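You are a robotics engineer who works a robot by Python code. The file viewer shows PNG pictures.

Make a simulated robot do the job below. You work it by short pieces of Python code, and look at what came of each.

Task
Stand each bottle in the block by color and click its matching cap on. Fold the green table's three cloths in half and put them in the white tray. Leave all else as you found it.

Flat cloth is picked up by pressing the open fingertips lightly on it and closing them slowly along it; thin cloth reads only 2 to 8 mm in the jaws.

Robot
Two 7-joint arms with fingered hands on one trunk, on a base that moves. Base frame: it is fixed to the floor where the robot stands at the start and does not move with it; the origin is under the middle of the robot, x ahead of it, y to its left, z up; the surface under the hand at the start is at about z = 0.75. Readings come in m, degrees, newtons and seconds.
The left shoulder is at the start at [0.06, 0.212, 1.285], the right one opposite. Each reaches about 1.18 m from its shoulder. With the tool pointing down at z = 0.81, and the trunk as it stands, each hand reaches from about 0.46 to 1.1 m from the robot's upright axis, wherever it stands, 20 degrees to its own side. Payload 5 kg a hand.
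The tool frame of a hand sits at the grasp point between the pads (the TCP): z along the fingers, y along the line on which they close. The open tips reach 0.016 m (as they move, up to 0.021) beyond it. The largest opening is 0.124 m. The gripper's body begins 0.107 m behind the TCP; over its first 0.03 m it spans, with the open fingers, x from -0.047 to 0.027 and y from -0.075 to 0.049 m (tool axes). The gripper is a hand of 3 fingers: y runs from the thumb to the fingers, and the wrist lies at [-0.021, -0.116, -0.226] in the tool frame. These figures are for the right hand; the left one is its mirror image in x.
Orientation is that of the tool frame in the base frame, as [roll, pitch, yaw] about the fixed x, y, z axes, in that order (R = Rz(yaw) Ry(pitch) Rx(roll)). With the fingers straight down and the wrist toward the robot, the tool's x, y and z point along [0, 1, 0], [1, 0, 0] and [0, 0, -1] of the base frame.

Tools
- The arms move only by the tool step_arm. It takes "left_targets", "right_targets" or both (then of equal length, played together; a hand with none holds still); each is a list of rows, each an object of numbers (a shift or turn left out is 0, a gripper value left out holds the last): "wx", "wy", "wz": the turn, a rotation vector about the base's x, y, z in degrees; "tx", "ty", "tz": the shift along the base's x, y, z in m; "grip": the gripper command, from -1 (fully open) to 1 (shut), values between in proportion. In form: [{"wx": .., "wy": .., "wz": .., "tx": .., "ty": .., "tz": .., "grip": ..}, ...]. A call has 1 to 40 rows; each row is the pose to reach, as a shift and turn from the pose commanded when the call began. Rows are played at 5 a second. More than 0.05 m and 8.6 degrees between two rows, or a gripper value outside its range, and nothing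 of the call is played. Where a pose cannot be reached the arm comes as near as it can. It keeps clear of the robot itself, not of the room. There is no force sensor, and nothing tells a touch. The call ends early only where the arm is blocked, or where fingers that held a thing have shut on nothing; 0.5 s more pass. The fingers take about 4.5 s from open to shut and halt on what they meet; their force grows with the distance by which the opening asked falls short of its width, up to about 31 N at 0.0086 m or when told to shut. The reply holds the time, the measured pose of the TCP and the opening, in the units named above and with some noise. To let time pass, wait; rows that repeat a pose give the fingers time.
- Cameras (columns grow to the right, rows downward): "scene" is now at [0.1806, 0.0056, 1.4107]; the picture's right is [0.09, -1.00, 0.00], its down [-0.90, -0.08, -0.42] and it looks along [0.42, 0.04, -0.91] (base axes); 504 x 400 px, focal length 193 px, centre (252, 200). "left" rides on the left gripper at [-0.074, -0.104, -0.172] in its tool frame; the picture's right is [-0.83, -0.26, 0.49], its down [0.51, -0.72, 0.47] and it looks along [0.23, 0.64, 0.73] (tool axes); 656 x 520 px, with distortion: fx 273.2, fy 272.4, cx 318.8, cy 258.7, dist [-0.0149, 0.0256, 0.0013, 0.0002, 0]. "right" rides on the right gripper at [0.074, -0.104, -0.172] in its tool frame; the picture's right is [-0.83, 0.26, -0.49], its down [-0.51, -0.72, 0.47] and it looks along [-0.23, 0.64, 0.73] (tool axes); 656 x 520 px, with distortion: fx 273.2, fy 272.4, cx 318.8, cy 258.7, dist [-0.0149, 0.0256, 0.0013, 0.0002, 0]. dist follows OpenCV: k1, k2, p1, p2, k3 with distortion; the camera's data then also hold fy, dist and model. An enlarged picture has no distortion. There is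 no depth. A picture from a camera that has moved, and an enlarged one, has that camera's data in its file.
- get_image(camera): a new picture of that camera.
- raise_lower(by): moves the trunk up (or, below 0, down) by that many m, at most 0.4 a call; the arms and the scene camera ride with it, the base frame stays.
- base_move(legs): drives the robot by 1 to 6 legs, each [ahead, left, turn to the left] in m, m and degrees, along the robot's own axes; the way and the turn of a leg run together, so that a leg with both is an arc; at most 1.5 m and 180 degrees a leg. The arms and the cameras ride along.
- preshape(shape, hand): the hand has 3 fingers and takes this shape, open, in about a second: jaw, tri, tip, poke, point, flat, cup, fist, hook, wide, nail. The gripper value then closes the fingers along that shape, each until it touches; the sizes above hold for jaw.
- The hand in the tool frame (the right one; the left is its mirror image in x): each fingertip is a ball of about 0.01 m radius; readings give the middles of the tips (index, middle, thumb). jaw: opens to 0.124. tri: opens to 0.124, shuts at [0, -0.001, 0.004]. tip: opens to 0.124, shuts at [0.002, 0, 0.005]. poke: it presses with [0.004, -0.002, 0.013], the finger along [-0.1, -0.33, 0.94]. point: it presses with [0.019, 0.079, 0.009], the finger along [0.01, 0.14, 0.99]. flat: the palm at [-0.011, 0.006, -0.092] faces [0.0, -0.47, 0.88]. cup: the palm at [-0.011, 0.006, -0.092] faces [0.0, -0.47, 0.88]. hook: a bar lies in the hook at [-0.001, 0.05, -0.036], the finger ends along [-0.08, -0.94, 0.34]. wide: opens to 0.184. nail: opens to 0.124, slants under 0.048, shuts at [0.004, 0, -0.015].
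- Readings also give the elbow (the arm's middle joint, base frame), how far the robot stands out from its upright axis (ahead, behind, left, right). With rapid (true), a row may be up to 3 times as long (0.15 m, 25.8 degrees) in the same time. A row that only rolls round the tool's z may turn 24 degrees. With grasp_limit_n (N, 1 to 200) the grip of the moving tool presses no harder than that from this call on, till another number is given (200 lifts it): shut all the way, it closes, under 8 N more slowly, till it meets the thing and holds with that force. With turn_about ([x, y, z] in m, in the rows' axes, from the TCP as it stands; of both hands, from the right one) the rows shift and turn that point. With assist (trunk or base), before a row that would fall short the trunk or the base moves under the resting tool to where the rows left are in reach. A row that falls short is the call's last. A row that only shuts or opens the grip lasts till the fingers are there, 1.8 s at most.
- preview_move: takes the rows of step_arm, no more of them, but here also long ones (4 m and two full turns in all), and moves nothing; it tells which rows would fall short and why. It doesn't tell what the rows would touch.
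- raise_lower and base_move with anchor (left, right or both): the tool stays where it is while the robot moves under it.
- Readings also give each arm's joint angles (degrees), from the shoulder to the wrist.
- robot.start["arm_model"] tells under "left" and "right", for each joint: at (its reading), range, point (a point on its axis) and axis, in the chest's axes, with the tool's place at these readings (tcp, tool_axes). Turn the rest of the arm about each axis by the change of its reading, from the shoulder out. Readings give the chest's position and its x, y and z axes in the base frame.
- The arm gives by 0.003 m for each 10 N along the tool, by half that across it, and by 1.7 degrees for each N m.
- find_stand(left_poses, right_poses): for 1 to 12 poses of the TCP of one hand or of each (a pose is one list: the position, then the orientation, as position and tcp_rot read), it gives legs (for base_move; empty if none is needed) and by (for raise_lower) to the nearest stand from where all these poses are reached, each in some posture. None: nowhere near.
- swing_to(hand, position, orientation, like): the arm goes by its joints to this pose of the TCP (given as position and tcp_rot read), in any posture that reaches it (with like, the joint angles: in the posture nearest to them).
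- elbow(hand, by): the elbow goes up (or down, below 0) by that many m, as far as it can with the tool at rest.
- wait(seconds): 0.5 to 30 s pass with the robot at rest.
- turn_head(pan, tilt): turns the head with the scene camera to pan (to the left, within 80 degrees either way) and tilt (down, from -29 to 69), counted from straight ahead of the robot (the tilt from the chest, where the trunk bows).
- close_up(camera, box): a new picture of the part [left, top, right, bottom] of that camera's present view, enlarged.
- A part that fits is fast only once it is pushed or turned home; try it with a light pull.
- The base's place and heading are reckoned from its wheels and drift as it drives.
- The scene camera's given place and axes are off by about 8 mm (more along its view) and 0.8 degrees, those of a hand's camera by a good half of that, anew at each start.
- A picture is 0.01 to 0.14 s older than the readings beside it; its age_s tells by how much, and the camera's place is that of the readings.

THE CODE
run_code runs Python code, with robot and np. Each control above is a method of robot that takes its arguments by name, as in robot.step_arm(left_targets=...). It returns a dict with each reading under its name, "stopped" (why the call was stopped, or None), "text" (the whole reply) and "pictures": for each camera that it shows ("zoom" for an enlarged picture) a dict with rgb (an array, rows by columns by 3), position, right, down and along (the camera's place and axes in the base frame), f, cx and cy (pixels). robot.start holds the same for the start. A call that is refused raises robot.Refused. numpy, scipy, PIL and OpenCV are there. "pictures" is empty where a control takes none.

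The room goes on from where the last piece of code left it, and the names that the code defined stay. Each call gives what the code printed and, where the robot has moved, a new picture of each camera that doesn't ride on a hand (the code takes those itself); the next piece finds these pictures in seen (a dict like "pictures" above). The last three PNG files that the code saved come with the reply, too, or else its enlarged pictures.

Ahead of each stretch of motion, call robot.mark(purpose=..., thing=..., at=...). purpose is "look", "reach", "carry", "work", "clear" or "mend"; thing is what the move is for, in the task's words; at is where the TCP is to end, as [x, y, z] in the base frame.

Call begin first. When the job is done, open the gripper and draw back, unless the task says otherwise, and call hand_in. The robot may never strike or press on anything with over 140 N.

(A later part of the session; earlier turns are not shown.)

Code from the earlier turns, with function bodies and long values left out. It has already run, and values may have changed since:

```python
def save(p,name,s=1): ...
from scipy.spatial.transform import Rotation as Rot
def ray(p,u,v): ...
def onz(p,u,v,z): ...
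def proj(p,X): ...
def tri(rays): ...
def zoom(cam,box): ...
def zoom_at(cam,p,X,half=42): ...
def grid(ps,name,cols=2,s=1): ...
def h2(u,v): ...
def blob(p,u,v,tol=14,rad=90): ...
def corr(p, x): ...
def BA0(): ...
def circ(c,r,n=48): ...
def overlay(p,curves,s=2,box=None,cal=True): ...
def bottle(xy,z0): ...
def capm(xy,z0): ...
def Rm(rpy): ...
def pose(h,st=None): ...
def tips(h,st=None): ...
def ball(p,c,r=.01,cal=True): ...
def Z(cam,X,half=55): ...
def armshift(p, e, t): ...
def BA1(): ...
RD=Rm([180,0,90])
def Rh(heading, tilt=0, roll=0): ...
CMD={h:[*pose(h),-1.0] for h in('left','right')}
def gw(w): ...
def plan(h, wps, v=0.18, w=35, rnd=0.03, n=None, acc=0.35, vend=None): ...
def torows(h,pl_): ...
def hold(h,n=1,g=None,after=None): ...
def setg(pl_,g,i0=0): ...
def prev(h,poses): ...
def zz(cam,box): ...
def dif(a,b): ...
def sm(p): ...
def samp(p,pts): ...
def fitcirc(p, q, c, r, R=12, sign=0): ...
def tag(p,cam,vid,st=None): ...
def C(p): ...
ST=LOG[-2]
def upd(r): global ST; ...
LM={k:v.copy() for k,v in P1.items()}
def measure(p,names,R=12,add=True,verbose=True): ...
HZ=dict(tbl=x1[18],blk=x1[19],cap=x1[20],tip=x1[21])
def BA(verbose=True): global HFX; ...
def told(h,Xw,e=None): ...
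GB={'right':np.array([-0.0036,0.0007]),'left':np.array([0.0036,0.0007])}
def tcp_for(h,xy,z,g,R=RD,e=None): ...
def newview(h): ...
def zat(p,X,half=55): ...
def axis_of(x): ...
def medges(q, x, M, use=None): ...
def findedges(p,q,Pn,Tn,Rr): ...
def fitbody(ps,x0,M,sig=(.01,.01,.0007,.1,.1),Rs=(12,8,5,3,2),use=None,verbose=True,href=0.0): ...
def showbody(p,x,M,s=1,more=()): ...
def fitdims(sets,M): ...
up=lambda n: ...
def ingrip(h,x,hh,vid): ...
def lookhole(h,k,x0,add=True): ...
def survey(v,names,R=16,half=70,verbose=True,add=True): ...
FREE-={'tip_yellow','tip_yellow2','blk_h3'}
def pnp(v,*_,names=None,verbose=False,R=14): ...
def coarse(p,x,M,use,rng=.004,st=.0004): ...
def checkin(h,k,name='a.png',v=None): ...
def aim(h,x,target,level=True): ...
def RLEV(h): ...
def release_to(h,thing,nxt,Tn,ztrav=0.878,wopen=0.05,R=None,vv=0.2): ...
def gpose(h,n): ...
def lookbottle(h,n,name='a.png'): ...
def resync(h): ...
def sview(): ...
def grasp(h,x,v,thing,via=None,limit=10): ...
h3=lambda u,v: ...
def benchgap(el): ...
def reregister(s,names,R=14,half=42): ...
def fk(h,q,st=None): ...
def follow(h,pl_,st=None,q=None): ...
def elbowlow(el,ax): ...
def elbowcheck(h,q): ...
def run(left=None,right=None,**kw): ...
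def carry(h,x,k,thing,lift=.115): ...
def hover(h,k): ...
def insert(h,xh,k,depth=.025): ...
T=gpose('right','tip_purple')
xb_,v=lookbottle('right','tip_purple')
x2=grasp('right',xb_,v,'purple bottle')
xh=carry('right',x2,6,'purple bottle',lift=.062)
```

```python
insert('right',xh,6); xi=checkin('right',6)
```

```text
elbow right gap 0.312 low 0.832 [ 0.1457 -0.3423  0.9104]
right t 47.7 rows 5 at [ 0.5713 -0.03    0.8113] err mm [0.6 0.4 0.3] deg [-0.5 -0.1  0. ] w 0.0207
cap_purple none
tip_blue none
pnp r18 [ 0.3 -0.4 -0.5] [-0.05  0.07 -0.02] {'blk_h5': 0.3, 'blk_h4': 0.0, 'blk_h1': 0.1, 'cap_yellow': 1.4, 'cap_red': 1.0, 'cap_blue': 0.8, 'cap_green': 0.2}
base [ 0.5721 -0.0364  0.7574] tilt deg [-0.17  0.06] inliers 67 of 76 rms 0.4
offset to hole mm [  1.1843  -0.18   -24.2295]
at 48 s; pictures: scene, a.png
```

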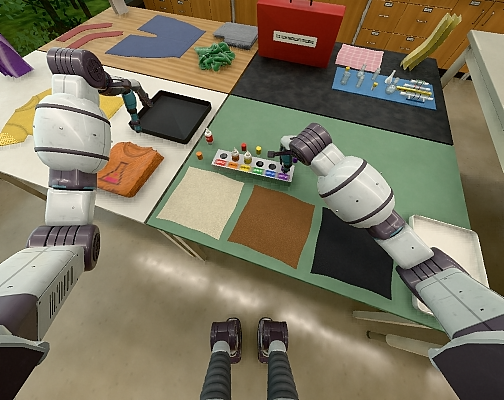

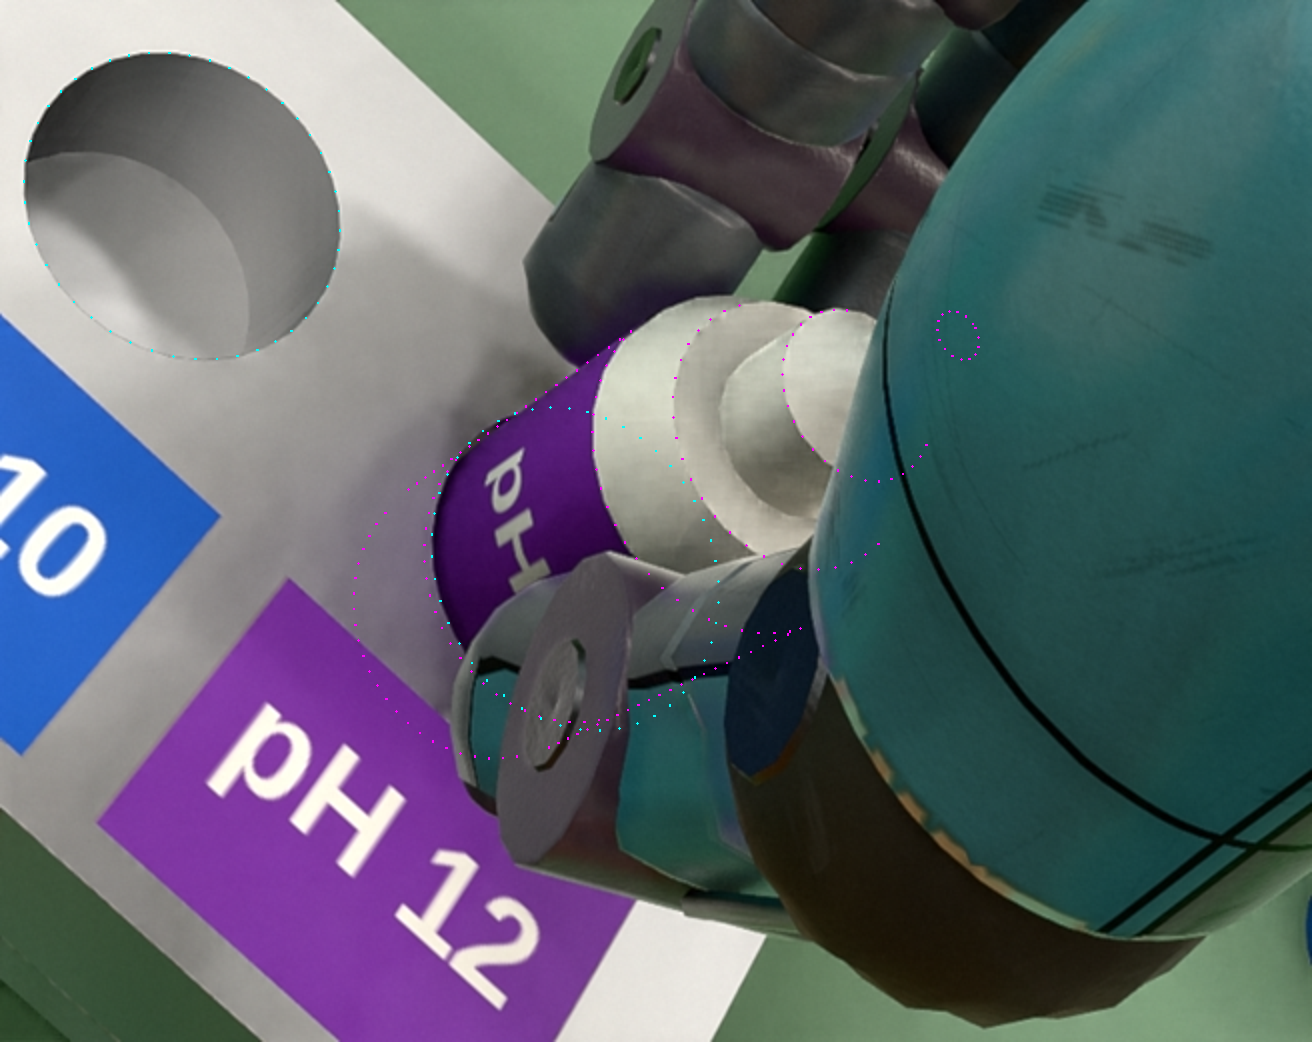

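```python
GB['right']=np.array([-0.0045,0.0025])
T=gpose('right','tip_blue')
release_to('right','purple bottle','blue bottle',[np.r_[T[:2],0.856],T])
xb_,v=lookbottle('right','tip_blue','b.png')
assert np.linalg.norm(xb_[:2]-LM['tip_blue'][:2])<.002
```

```text
elbow right gap 0.292 low 0.834 [ 0.183  -0.3765  0.9569]
right t 51.6 rows 10 at [ 0.6703 -0.1455  0.8565] err mm [0.6 0.3 0.5] deg [-0.2  0.   0.1] w 0.0496
pnp r19 [ 0.1 -0.7 -0.5] [-0.02 -0.03 -0.08] {'blk_h5': 0.7, 'cap_blue': 0.3, 'cap_purple': 0.6, 'cap_yellow': 1.5}
base [ 0.6709 -0.1504  0.7487] tilt deg [-0.02 -0.12] inliers 158 of 164 rms 0.33
vs map mm [-0.0257  0.1202]
at 52 s; pictures: scene, b.png
```

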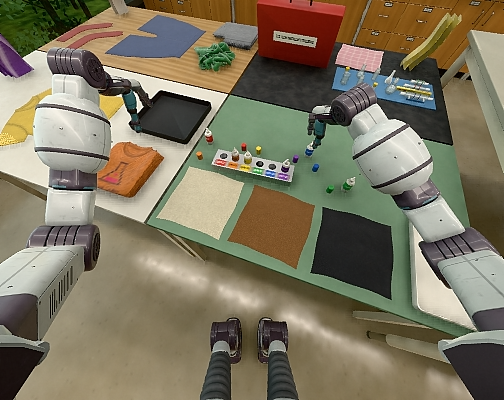

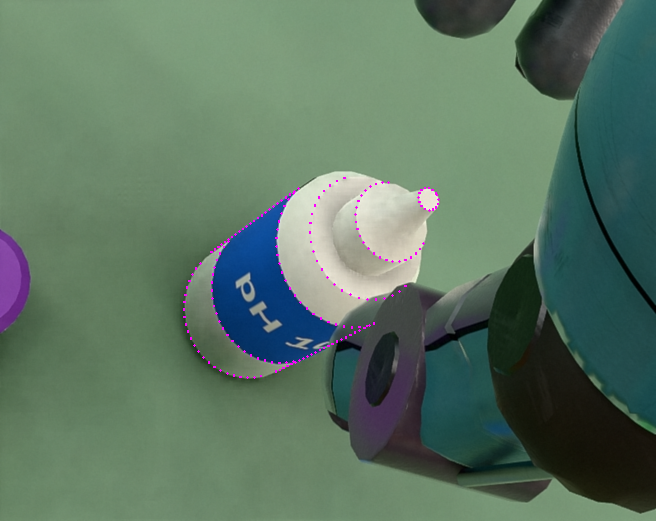

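```python
FREE.discard('tip_blue')
x2=grasp('right',xb_,v,'blue bottle')
assert 0.016<ST['right_grip_width']<0.026 and np.abs(x2[3:]).max()<.08
xh=carry('right',x2,5,'blue bottle',lift=.10)
```

```text
elbow right gap 0.291 low 0.863 [ 0.1687 -0.3702  0.9428]
right t 53.0 rows 5 at [ 0.67   -0.145   0.8019] err mm [ 0.4 -0.   0.3] deg [-0.2  0.1 -0. ] w 0.0496
right t 54.8 rows 1 at [ 0.67   -0.1449  0.8019] err mm [0.4 0.1 0.3] deg [-0.2  0.  -0. ] w 0.0231
pnp r20 [ 0.3 -0.7 -0.7] [-0.04  0.01 -0.11] {'cap_yellow': 0.3, 'cap_blue': 0.3, 'cap_purple': 0.7}
base [ 0.6711 -0.1503  0.7489] tilt deg [ 1.37 -0.36] inliers 111 of 122 rms 0.38
in grip [-0.0047  0.0037  0.0044] [[0.0087, 0.0187, 0.0053], [-0.0159, 0.0195, 0.0051], [0.0, -0.0229, 0.0026]]
  elbow right gap 0.292 low 0.831 [ 0.1808 -0.307   0.9089]
right t 57.8 rows 13 at [0.5825 0.02   0.841 ] err mm [0.2 0.2 0.5] deg [-0.2 -0.  -0.1] w 0.0228
cap_purple none
pnp r21 [ 0.2 -0.4 -0.9] [-0.04 -0.01 -0.03] {'blk_h4': 0.1, 'blk_h1': 0.3, 'cap_blue': 0.4, 'tip_red': 0.2, 'cap_yellow': 0.8}
base [0.5845 0.0144 0.7881] tilt deg [-0.03  0.5 ] inliers 107 of 119 rms 0.4
in grip [-0.0042  0.0032  0.004 ] offset to hole mm [-0.2089  0.4007  6.5108]
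at 58 s; pictures: scene, a.png
```

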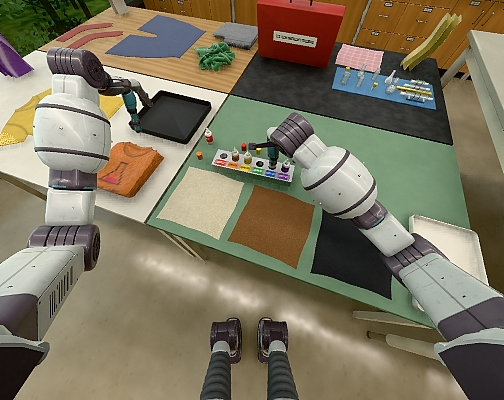

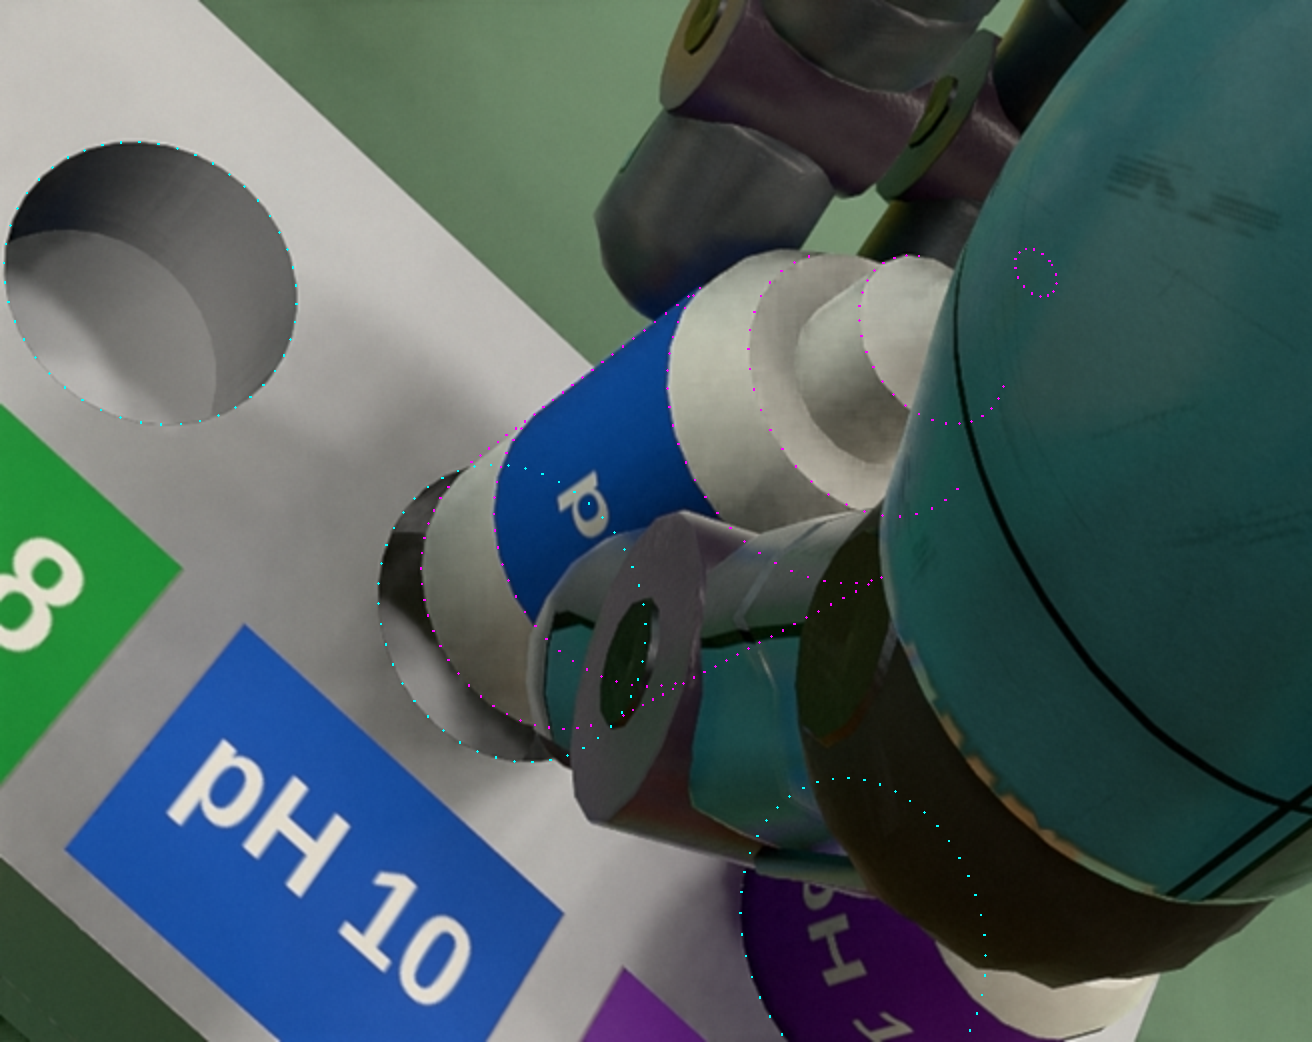

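```python
insert('right',xh,5); xi=checkin('right',5)
T=gpose('right','tip_green'); p0,R0,_=CMD['right']
q=plan('right',[([p0[0],p0[1],.886],R0),([T[0],T[1],.878],RD),(T,RD),(T+[0,0,.11],RD)]); print(elbowcheck('right',q))
q=plan('right',[([p0[0],p0[1],.886],R0),([T[0],T[1],.878],Rh(-20)),(T,Rh(-20)),(T+[0,0,.11],Rh(-20))]); print(elbowcheck('right',q))
print(ST['right_elbow'],ST['right_joint angles'])
```

```text
elbow right gap 0.351 low 0.827 [ 0.1702 -0.3097  0.9041]
right t 59.2 rows 5 at [0.5828 0.0192 0.8113] err mm [0.1 0.1 0.5] deg [-0.5 -0.   0. ] w 0.0228
cap_purple none
pnp r22 [ 0.1 -0.4 -0.9] [-0.04 -0.04 -0.03] {'blk_h4': 0.2, 'blk_h1': 0.6, 'cap_yellow': 0.9, 'cap_blue': 0.4}
base [0.5859 0.0131 0.7572] tilt deg [-0.13  0.21] inliers 73 of 85 rms 0.45
offset to hole mm [  1.1964  -0.9042 -24.408 ]
(np.float64(0.09250424319296999), np.float64(0.8280515560326568), (array([ 26.869 ,  62.9623, -10.024 , 126.2262,  42.3371, -71.7583,
        38.4752]), array([ 0.0122, -0.5283,  1.0644]), array([ 0.1141, -0.4475,  0.887 ])))
(np.float64(0.13361351265009733), np.float64(0.8280515560326568), (array([ 29.7397,  54.5788, -10.7349, 128.3462,  28.9584, -88.208 ,
        53.8485]), array([ 0.0301, -0.491 ,  1.0079]), array([ 0.0908, -0.5693,  0.8171])))
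[0.171, -0.3081, 0.9031] [48.1, 27.9, -40.8, 112.9, 10.8, -84.7, 45.7]
at 59 s; pictures: scene, a.png
```

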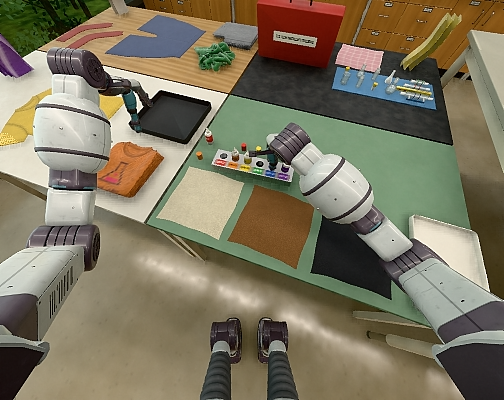

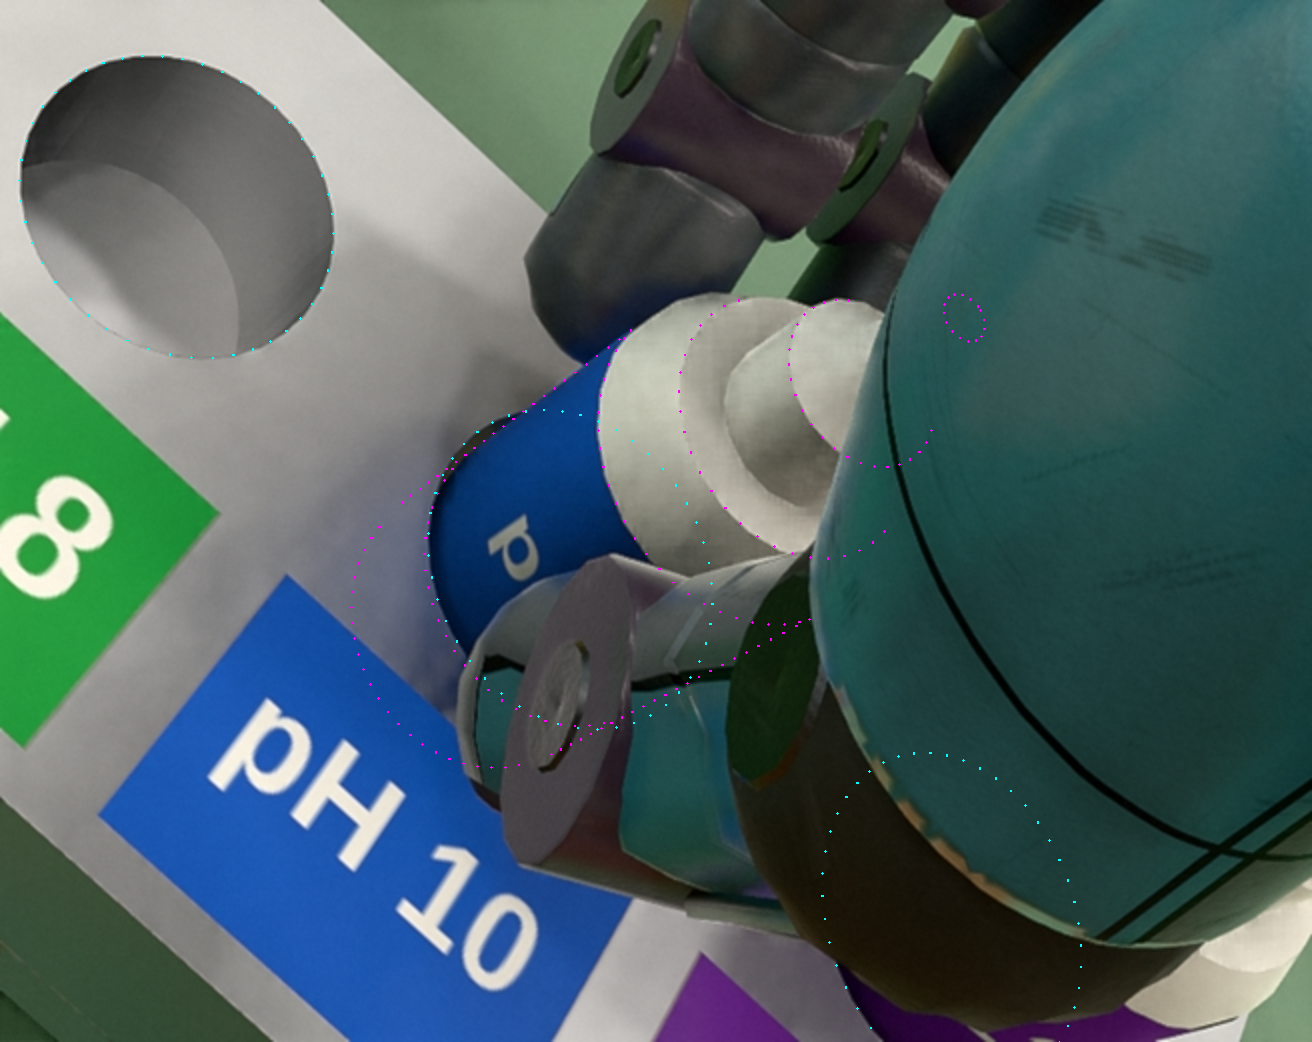

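```python
def tucked(h,T,R,q0,st=None):
    t0,_,_,_=fk(h,q0,st); return follow(h,[(t0+(T-t0)*t,R) for t in np.linspace(0,1,20)],st,q=q0)[-1]
Th=np.r_[T[:2],0.875]
qt,el,ax=tucked('right',Th,RD,[28.3,29.5,-7.5,128.4,20.8,-90.0,23.5]); print(qt,el,benchgap(el))
qa=follow('right',plan('right',[p0+[0,0,.08]]))[-1][0]
for t in np.linspace(0,1,9):
    a,Ra,pts,axs=fk('right',qa+(qt-qa)*t); print(a,np.round(np.degrees(Rot.from_matrix(Ra@RD.T).as_rotvec()),1),round(benchgap(pts[3]),3))
```

```text
[ 22.7951  36.9261   5.3828 124.425   32.3759 -84.3371  16.2551] [-0.0037 -0.3951  0.904 ] 0.21311637083091922
[0.5827 0.0191 0.8908] [-0.1 -1.5 -0.1] 0.365
[ 0.577  -0.0132  0.8846] [ 1.  -0.3 -0.1] 0.346
[ 0.5699 -0.0474  0.879 ] [ 1.8  0.6 -0.1] 0.327
[ 0.5612 -0.0829  0.8743] [ 2.4  1.1 -0.2] 0.308
[ 0.551  -0.1196  0.8709] [ 2.6  1.3 -0.2] 0.288
[ 0.5393 -0.157   0.8689] [ 2.5  1.3 -0.3] 0.269
[ 0.526  -0.1948  0.8687] [ 2.1  1.  -0.2] 0.25
[ 0.5113 -0.2326  0.8707] [ 1.2  0.6 -0.2] 0.232
[ 0.4954 -0.27    0.875 ] [ 0.  0. -0.] 0.213
at 59 s; pictures: none, as the robot has not moved
```

```python
def rpy(R): return [float(a) for a in Rot.from_matrix(R).as_euler('xyz',degrees=True)]
p0,R0,_=CMD['right']
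robot.mark(purpose='clear',thing='blue bottle',at=[p0[0],p0[1],0.895])
q=hold('right',1,gw(.05))+plan('right',[np.r_[p0[:2],0.895]],v=.15); run(right=q)
robot.mark(purpose='reach',thing='green bottle',at=T.tolist())
r=robot.swing_to(hand='right',position=[float(T[0]),float(T[1]),0.878],orientation=rpy(RLEV('right')),like=[float(a) for a in qt]); upd(r)
print(r['stopped'],r['t'],r['right_position'],r['right_tcp_rot'],r['right_elbow'],r['right_joint angles'],benchgap(r['right_elbow']))
CMD['right'][0]=np.r_[T[:2],0.878]; CMD['right'][1]=RLEV('right')
xb_,v=lookbottle('right','tip_green','b.png')
```

```text
elbow right gap 0.351 low 0.826 [ 0.2045 -0.306   0.923 ]
right t 62.0 rows 6 at [0.5826 0.0194 0.8957] err mm [-0.1  0.3  0.7] deg [-0.4 -0.1  0. ] w 0.0496
None 64.4 [0.4948, -0.2701, 0.8778] [179.7, -0.3, 90.0] [-0.0049, -0.399, 0.9079] [22.5, 37.6, 5.4, 124.7, 33.0, -83.9, 16.9] 0.2090727
pnp r23 [ 0.  -0.2 -0.2] [0.   0.01 0.02] {'cap_blue': 0.1, 'cap_purple': 0.4, 'cap_yellow': 1.2, 'cap_red': 0.6, 'cap_green': 0.1}
base [ 0.4966 -0.2746  0.7487] tilt deg [-0.06 -0.03] inliers 164 of 170 rms 0.31
vs map mm [-0.0304  0.1562]
at 64 s; pictures: scene, b.png
```

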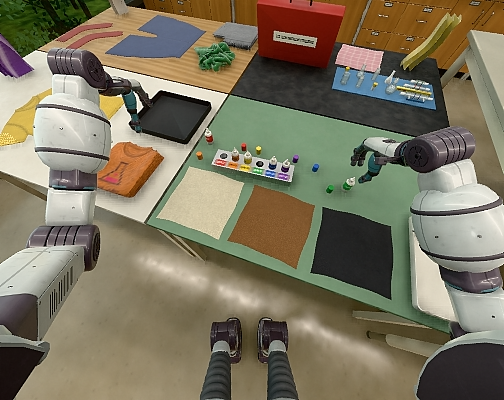

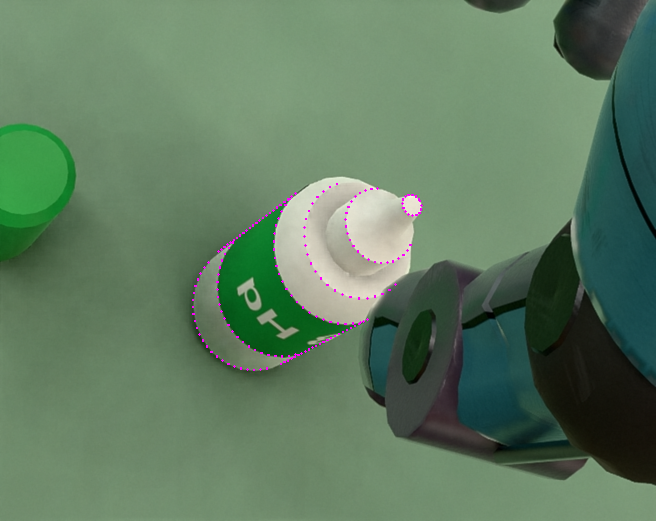

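```python
FREE.discard('tip_green')
x2=grasp('right',xb_,v,'green bottle')
assert 0.016<ST['right_grip_width']<0.026 and np.abs(x2[3:]).max()<.08
xh=carry('right',x2,4,'green bottle',lift=.115)
```

```text
elbow right gap 0.210 low 0.815 [-0.0336 -0.3804  0.892 ]
right t 66.0 rows 6 at [ 0.4957 -0.2698  0.8016] err mm [ 0.3 -0.1  0.2] deg [ 0.  -0.1 -0.1] w 0.0496
right t 67.9 rows 1 at [ 0.4957 -0.2697  0.8016] err mm [0.3 0.  0.2] deg [ 0.  -0.1 -0.1] w 0.0207
pnp r24 [ 0.2 -0.1 -0.6] [-0.04  0.06  0.03] {'cap_blue': 0.8, 'cap_purple': 0.3, 'cap_green': 0.4}
base [ 0.496  -0.2743  0.7486] tilt deg [-0.04 -0.47] inliers 107 of 121 rms 0.37
in grip [-0.0046  0.0017  0.0045] [[0.0097, 0.0191, 0.0052], [-0.0159, 0.0185, 0.0045], [0.0005, -0.0239, 0.0039]]
  elbow right gap 0.208 low 0.797 [ 0.1764 -0.2033  0.8675]
right t 72.0 rows 18 at [0.5983 0.0688 0.8402] err mm [ 0.1 -0.5 -0.4] deg [-0.  -0.1 -0.1] w 0.0214
pnp r25 [ 0.   0.3 -0.8] [-0.02  0.03 -0.  ] {'blk_h1': 0.3, 'cap_blue': 0.2, 'cap_purple': 0.3, 'tip_red': 0.2, 'cap_yellow': 1.2, 'cap_red': 0.3, 'cap_orange': 0.2}
base [0.5996 0.064  0.7875] tilt deg [-1.13  0.09] inliers 101 of 111 rms 0.38
in grip [-0.0052  0.0019  0.0047] offset to hole mm [ 1.1782 -0.233   5.9072]
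at 72 s; pictures: scene, a.png
```

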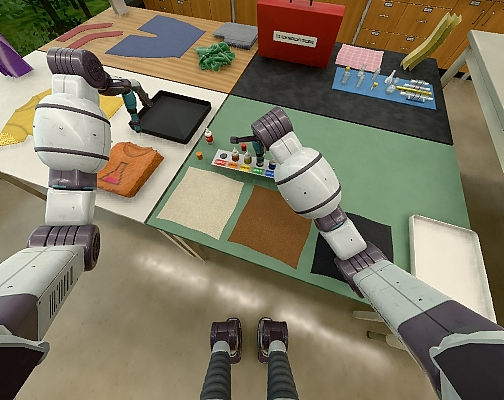

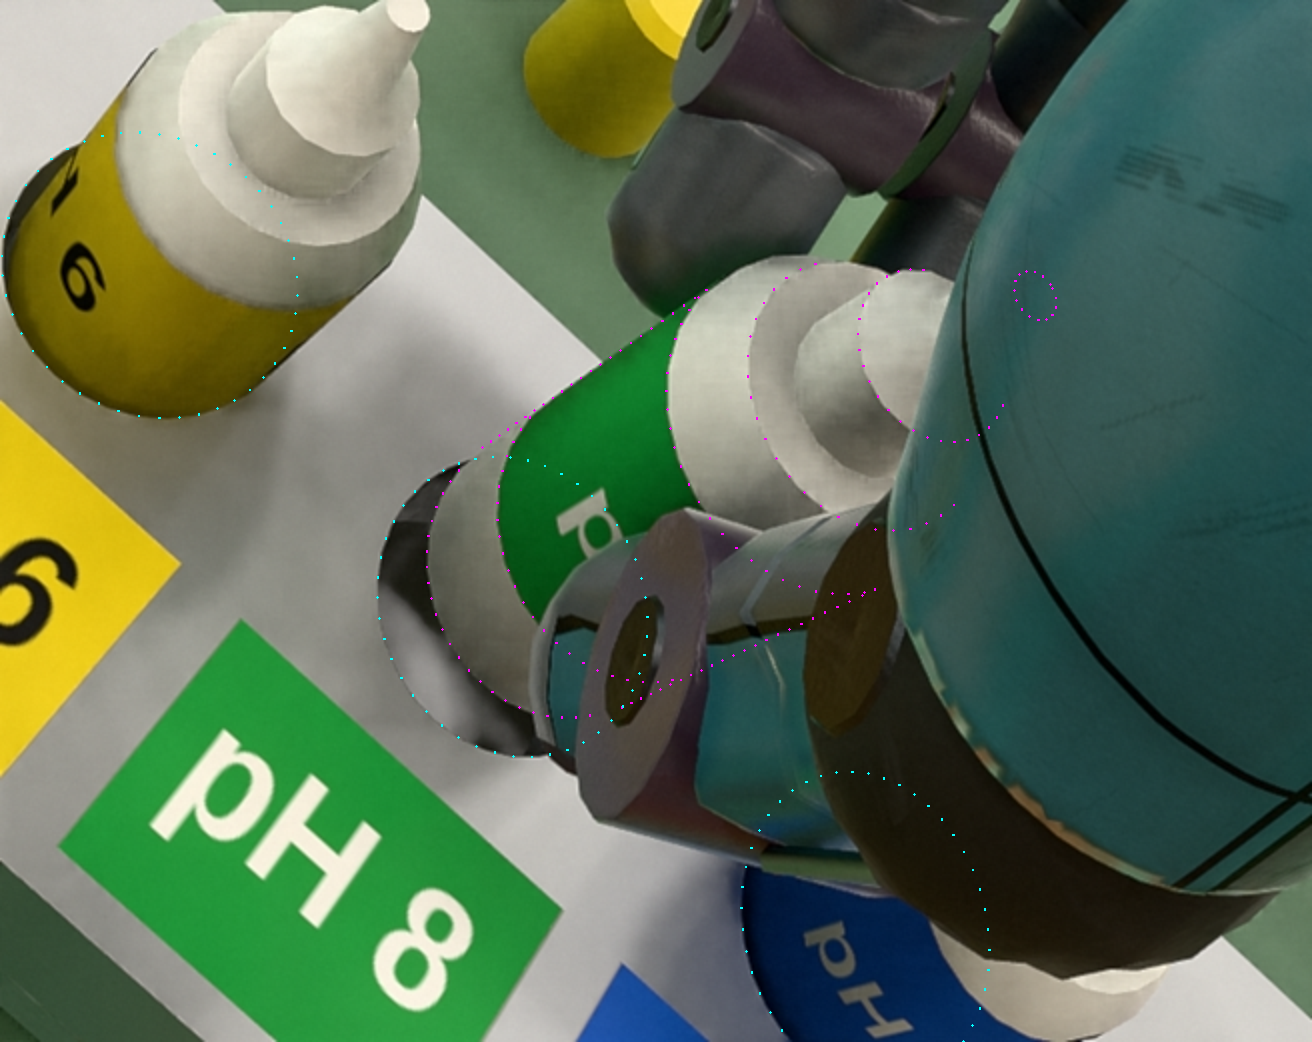

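```python
insert('right',xh,4); xi=checkin('right',4)
print(ST['right_elbow'],ST['right_joint angles'],ST['left_position'])
for n in LM:
    if n[:3]=='cap' or n=='tip_red' or n.startswith('blk_h'): print(n,LM[n])
```

```text
elbow right gap 0.451 low 0.792 [ 0.1657 -0.2019  0.8614]
right t 73.4 rows 5 at [0.5981 0.0687 0.8114] err mm [-0.  -0.3  0.8] deg [-0.1 -0.2 -0. ] w 0.0218
pnp r26 [-0.  -0.1 -0.6] [-0.    0.06  0.01] {'blk_h1': 0.1, 'tip_red': 0.1, 'cap_red': 0.8, 'cap_orange': 0.3, 'cap_blue': 0.2, 'cap_purple': 0.4}
base [0.5991 0.0635 0.7568] tilt deg [0.25 0.13] inliers 67 of 81 rms 0.39
offset to hole mm [  0.6973  -0.7786 -24.8661]
[0.165, -0.2009, 0.8611] [44.9, 13.9, -32.6, 108.1, 3.2, -88.7, 34.8] [0.7226, 0.5084, 0.9088]
tip_red [0.7464 0.2865 0.834 ]
cap_orange [0.6579 0.3222 0.7778]
cap_purple [ 0.6419 -0.0911  0.7778]
cap_blue [ 0.5947 -0.1704  0.7778]
cap_green [ 0.4903 -0.211   0.7778]
cap_red [0.7079 0.1322 0.7778]
cap_yellow [0.6896 0.0669 0.7778]
blk_h1 [0.6396 0.2149 0.7816]
blk_h2 [0.6259 0.1647 0.7816]
blk_h3 [0.6122 0.1145 0.7816]
blk_h4 [0.5984 0.0643 0.7816]
blk_h5 [0.5847 0.014  0.7816]
blk_h6 [ 0.571  -0.0362  0.7816]
at 73 s; pictures: scene, a.png
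```

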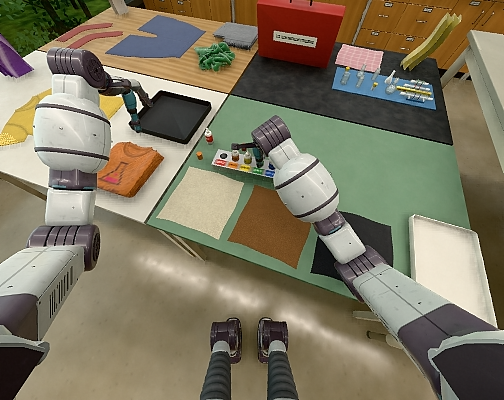

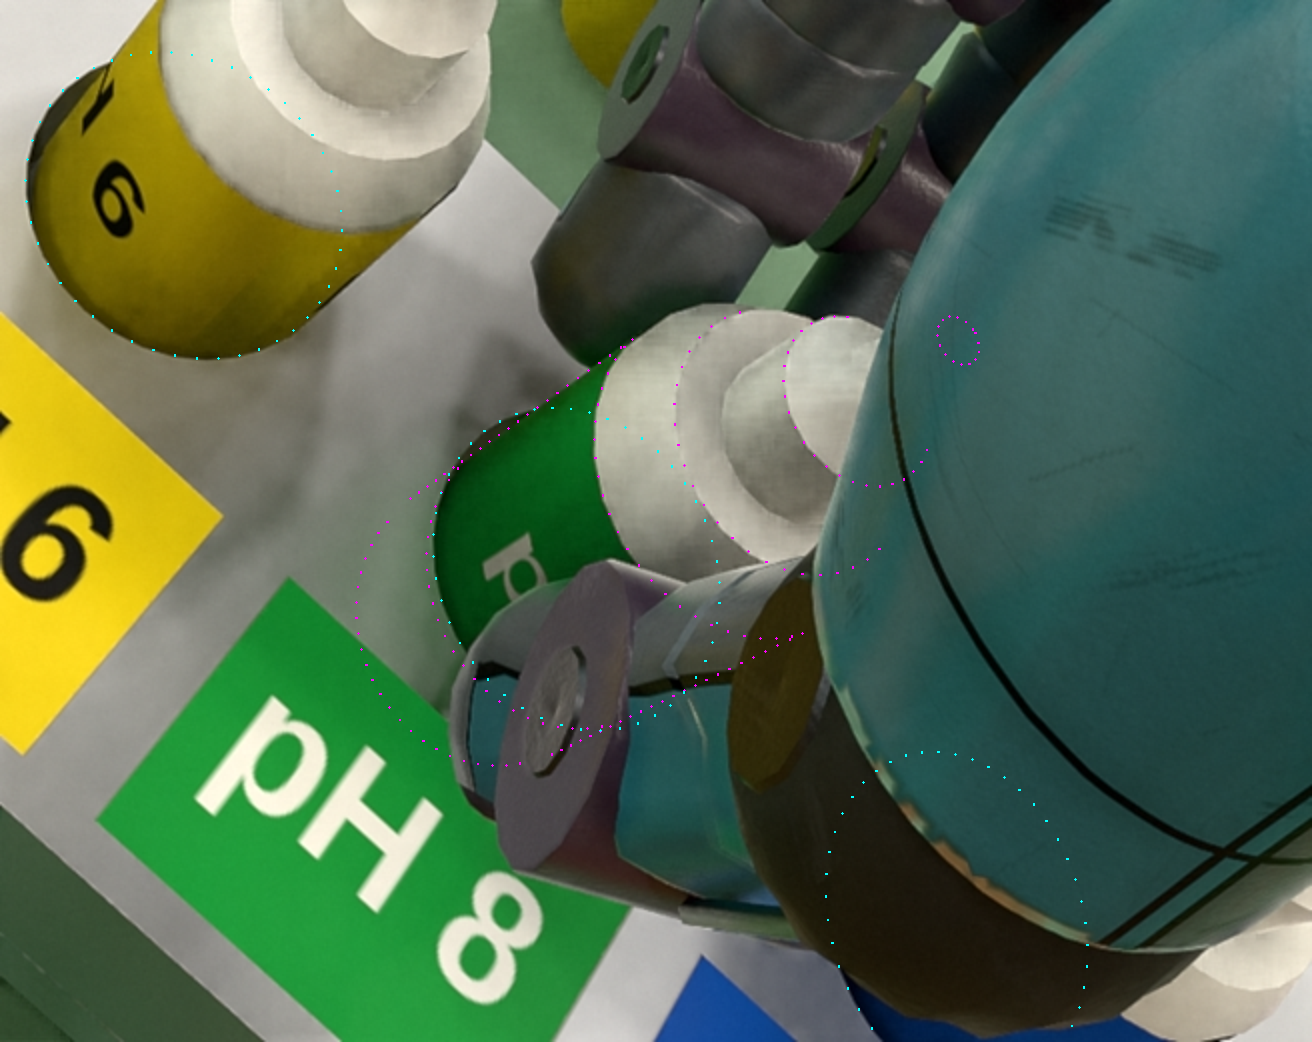

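```python
GB['left']=np.array([0.0045,0.0025]); GC={'right':np.array([-0.0045,0.0025]),'left':np.array([0.0045,0.0025])}
def cpose(h,xy,R=RD,e=None): return tcp_for(h,xy,HZ['tbl']+0.0228,GC[h],R,e)
resync('left')
p0,R0,_=CMD['right']; Tc=cpose('right',LM['cap_purple']); Tr=gpose('left','tip_red')
robot.mark(purpose='clear',thing='green bottle',at=[p0[0],p0[1],0.885])
run(right=hold('right',1,gw(.048)),quiet=True)
robot.mark(purpose='reach',thing='red bottle',at=Tr.tolist())
qr=plan('right',[np.r_[p0[:2],0.89],(np.r_[Tc[:2],0.88],RLEV('right')),np.r_[Tc[:2],0.86]],n=14); setg(qr,gw(.04),7)
ql=plan('left',[(np.r_[Tr[:2],0.885],RLEV('left')),np.r_[Tr[:2],0.858]],n=14); setg(ql,gw(.05))
run(left=ql,right=qr)
xb_,v=lookbottle('left','tip_red','b.png'); save(v,'l.png',2)
```

```text
elbow left gap 1.064 low 0.840 [0.239  0.4216 0.9076]
  elbow right gap 0.373 low 0.793 [ 0.1679 -0.2856  0.891 ]
left t 78.1 rows 14 at [0.7436 0.2811 0.858 ] err mm [ 0.4 -0.2  0. ] deg [-0.  0. -0.] w 0.051
right t 78.1 rows 14 at [ 0.6408 -0.0866  0.8596] err mm [ 0.  -0.2 -0.4] deg [ 0.  -0.1 -0.1] w 0.0408
pnp l27 [1.  0.3 0.5] [ 0.04 -0.    0.07] {'blk_h1': 0.4, 'cap_red': 0.1, 'cap_orange': 0.3}
base [0.7463 0.2863 0.7487] tilt deg [0.05 0.09] inliers 156 of 171 rms 0.31
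vs map mm [-0.1143 -0.1925]
at 78 s; pictures: scene, b.png, l.png
```

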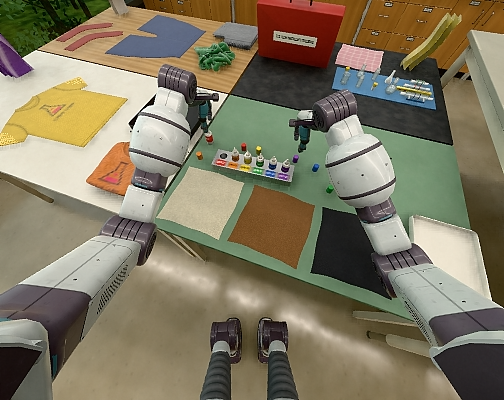

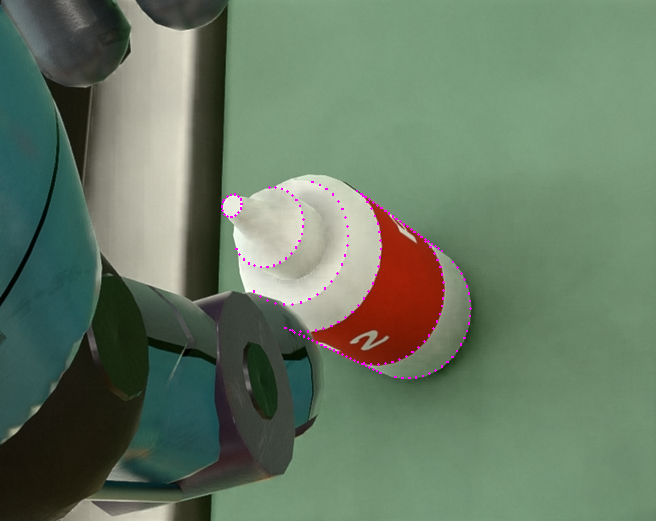

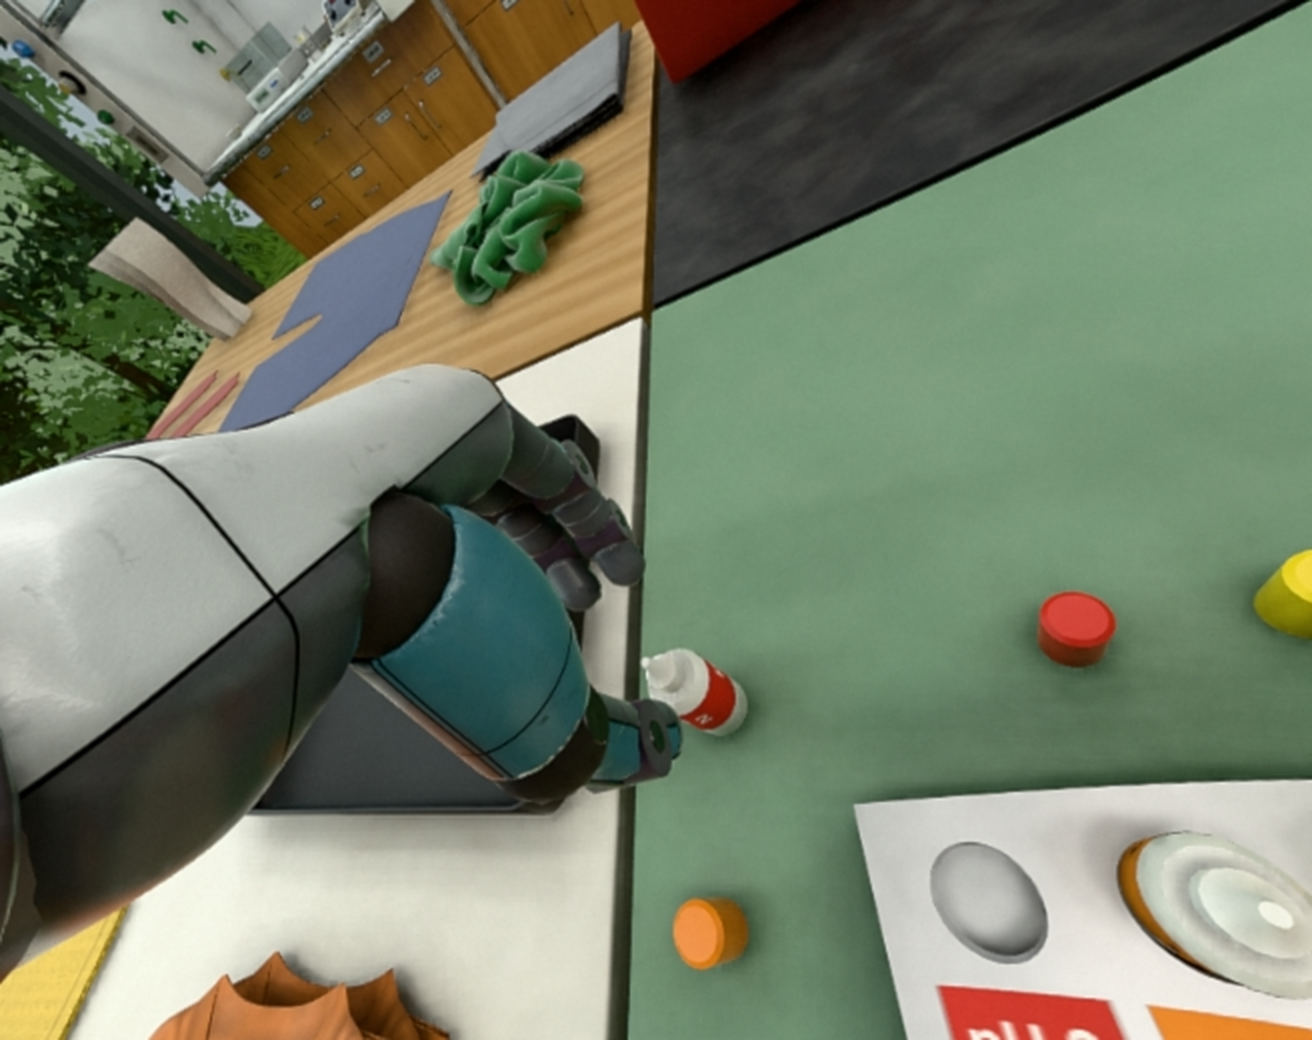

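```python
s=sview(); vr=newview('right'); pnp(vr)
for k in range(2,7):
    X=LM['blk_h%d'%k]+[0,0,-.024+.0853]; rays=[]
    for vv in (s,vr,v):
        u,w=proj(C(vv),X); H,W=vv['rgb'].shape[:2]
        if 10<u<W-10 and 10<w<H-10:
            p=zat(vv,X,42 if vv is s else 55); f=fitcirc(p,C(p),X,.00204,16,-1)
            if f and f[2]>.6: rays.append(ray(C(p),*f[0]))
    if len(rays)>1:
        Y,e=tri(rays); print(k,len(rays),Y,(Y-LM['blk_h%d'%k])*1000,np.round(np.array(e)*1000,2))
    else:
        o,d=rays[0]; Y=o+d*(X[2]-o[2])/d[2]; print(k,1,Y,(Y-LM['blk_h%d'%k])*1000)
    LM['tip_%d'%k]=Y; FREE.add('tip_%d'%k)
FREE.discard('tip_red')
x2=grasp('left',xb_,v,'red bottle')
assert 0.016<ST['left_grip_width']<0.026 and np.abs(x2[3:]).max()<.08
xh=carry('left',x2,1,'red bottle',lift=.062)
```

```text
pnp r28 [ 0.6 -0.2 -0.1] [-0.03 -0.01 -0.03] {'cap_yellow': 1.4, 'cap_red': 0.8, 'cap_blue': 0.1, 'cap_purple': 0.3}
2 2 [0.6265 0.164  0.8438] [ 0.5961 -0.6643 62.2259] [0.12 0.12]
3 1 [0.6132 0.1133 0.8429] [ 0.969  -1.2107 61.3   ]
4 2 [0.5982 0.0637 0.844 ] [-0.1869 -0.6018 62.4168] [0.06 0.06]
5 2 [0.5847 0.013  0.8439] [-0.0047 -0.9868 62.3167] [0.08 0.08]
6 2 [ 0.5708 -0.0365  0.8439] [-0.1725 -0.2476 62.2994] [0.04 0.04]
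  elbow left gap 1.055 low 0.826 [0.2193 0.4188 0.893 ]
left t 79.5 rows 5 at [0.7421 0.2814 0.7963] err mm [-0.   0.6 -0.6] deg [-0.  0. -0.] w 0.051
left t 81.5 rows 1 at [0.7421 0.2815 0.7963] err mm [-0.   0.7 -0.6] deg [-0.  -0.1 -0. ] w 0.0218
pnp l29 [1.2 0.4 0.3] [0.05 0.01 0.09] {'blk_h1': 0.4, 'cap_red': 0.3, 'cap_orange': 0.3}
base [0.7455 0.2863 0.7486] tilt deg [0.28 0.12] inliers 114 of 128 rms 0.36
in grip [0.0044 0.0017 0.0047] [[-0.0081, 0.0189, 0.0044], [0.0169, 0.0188, 0.0053], [0.0001, -0.0219, 0.004]]
  elbow left gap 1.023 low 0.793 [0.1645 0.404  0.8587]
left t 83.8 rows 9 at [0.6362 0.21   0.8355] err mm [ 0.2 -0.1  0.2] deg [-0.1 -0.1 -0. ] w 0.0218
pnp l30 [1.  0.2 0.1] [ 0.04 -0.01  0.15] {'cap_yellow': 2.0, 'tip_3': 3.6, 'cap_red': 0.8, 'tip_4': 0.7, 'tip_2': 0.6}
base [0.6398 0.2144 0.7873] tilt deg [-0.33  0.28] inliers 114 of 127 rms 0.37
in grip [0.0036 0.0019 0.0042] offset to hole mm [ 0.1522 -0.525   5.6847]
at 84 s; pictures: scene, a.png
```

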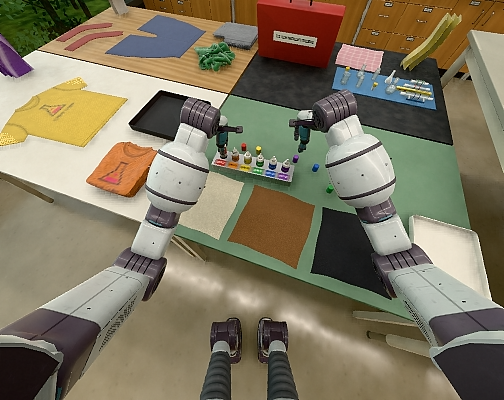

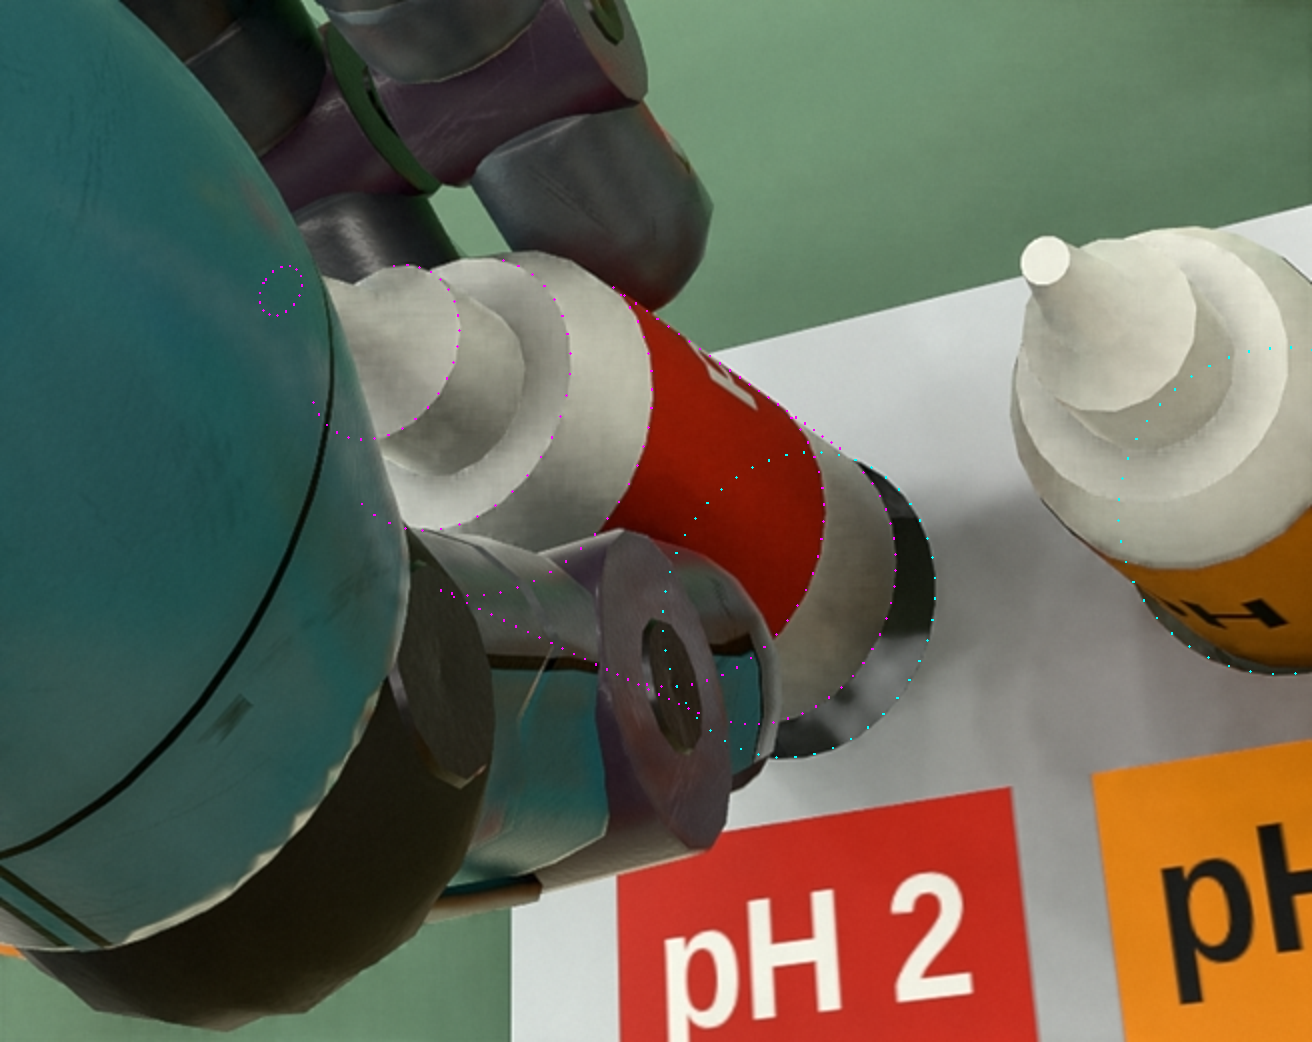

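```python
LM['tip_3']=onz(C(s),*proj(C(s),LM['tip_3']),0.8439); print(LM['tip_3'])
insert('left',xh,1,depth=.023); xi=checkin('left',1)
# thumb geometry for the cap grasps
a=zat(vr,tips('right').mean(0)+[0,0,.02],110); save(a,'b.png',1)
b=zat(sview(),tips('right').mean(0)+[0,0,.05],42); save(b,'c.png',2)
```

```text
[0.6123 0.1133 0.8439]
  elbow left gap 1.018 low 0.788 [0.1531 0.4022 0.8531]
left t 85.2 rows 5 at [0.6364 0.2108 0.807 ] err mm [0.1 0.5 0.2] deg [-0.1 -0.   0. ] w 0.0221
pnp l31 [ 1.1 -0.  -0.2] [ 0.08 -0.01  0.16] {'cap_yellow': 2.3, 'cap_red': 0.8, 'tip_3': 0.6, 'tip_4': 0.5, 'tip_2': 0.6}
base [0.6407 0.2159 0.7578] tilt deg [-0.1   0.02] inliers 76 of 85 rms 0.41
offset to hole mm [  1.0887   0.9903 -23.8316]
at 85 s; pictures: scene, a.png, b.png, c.png
```

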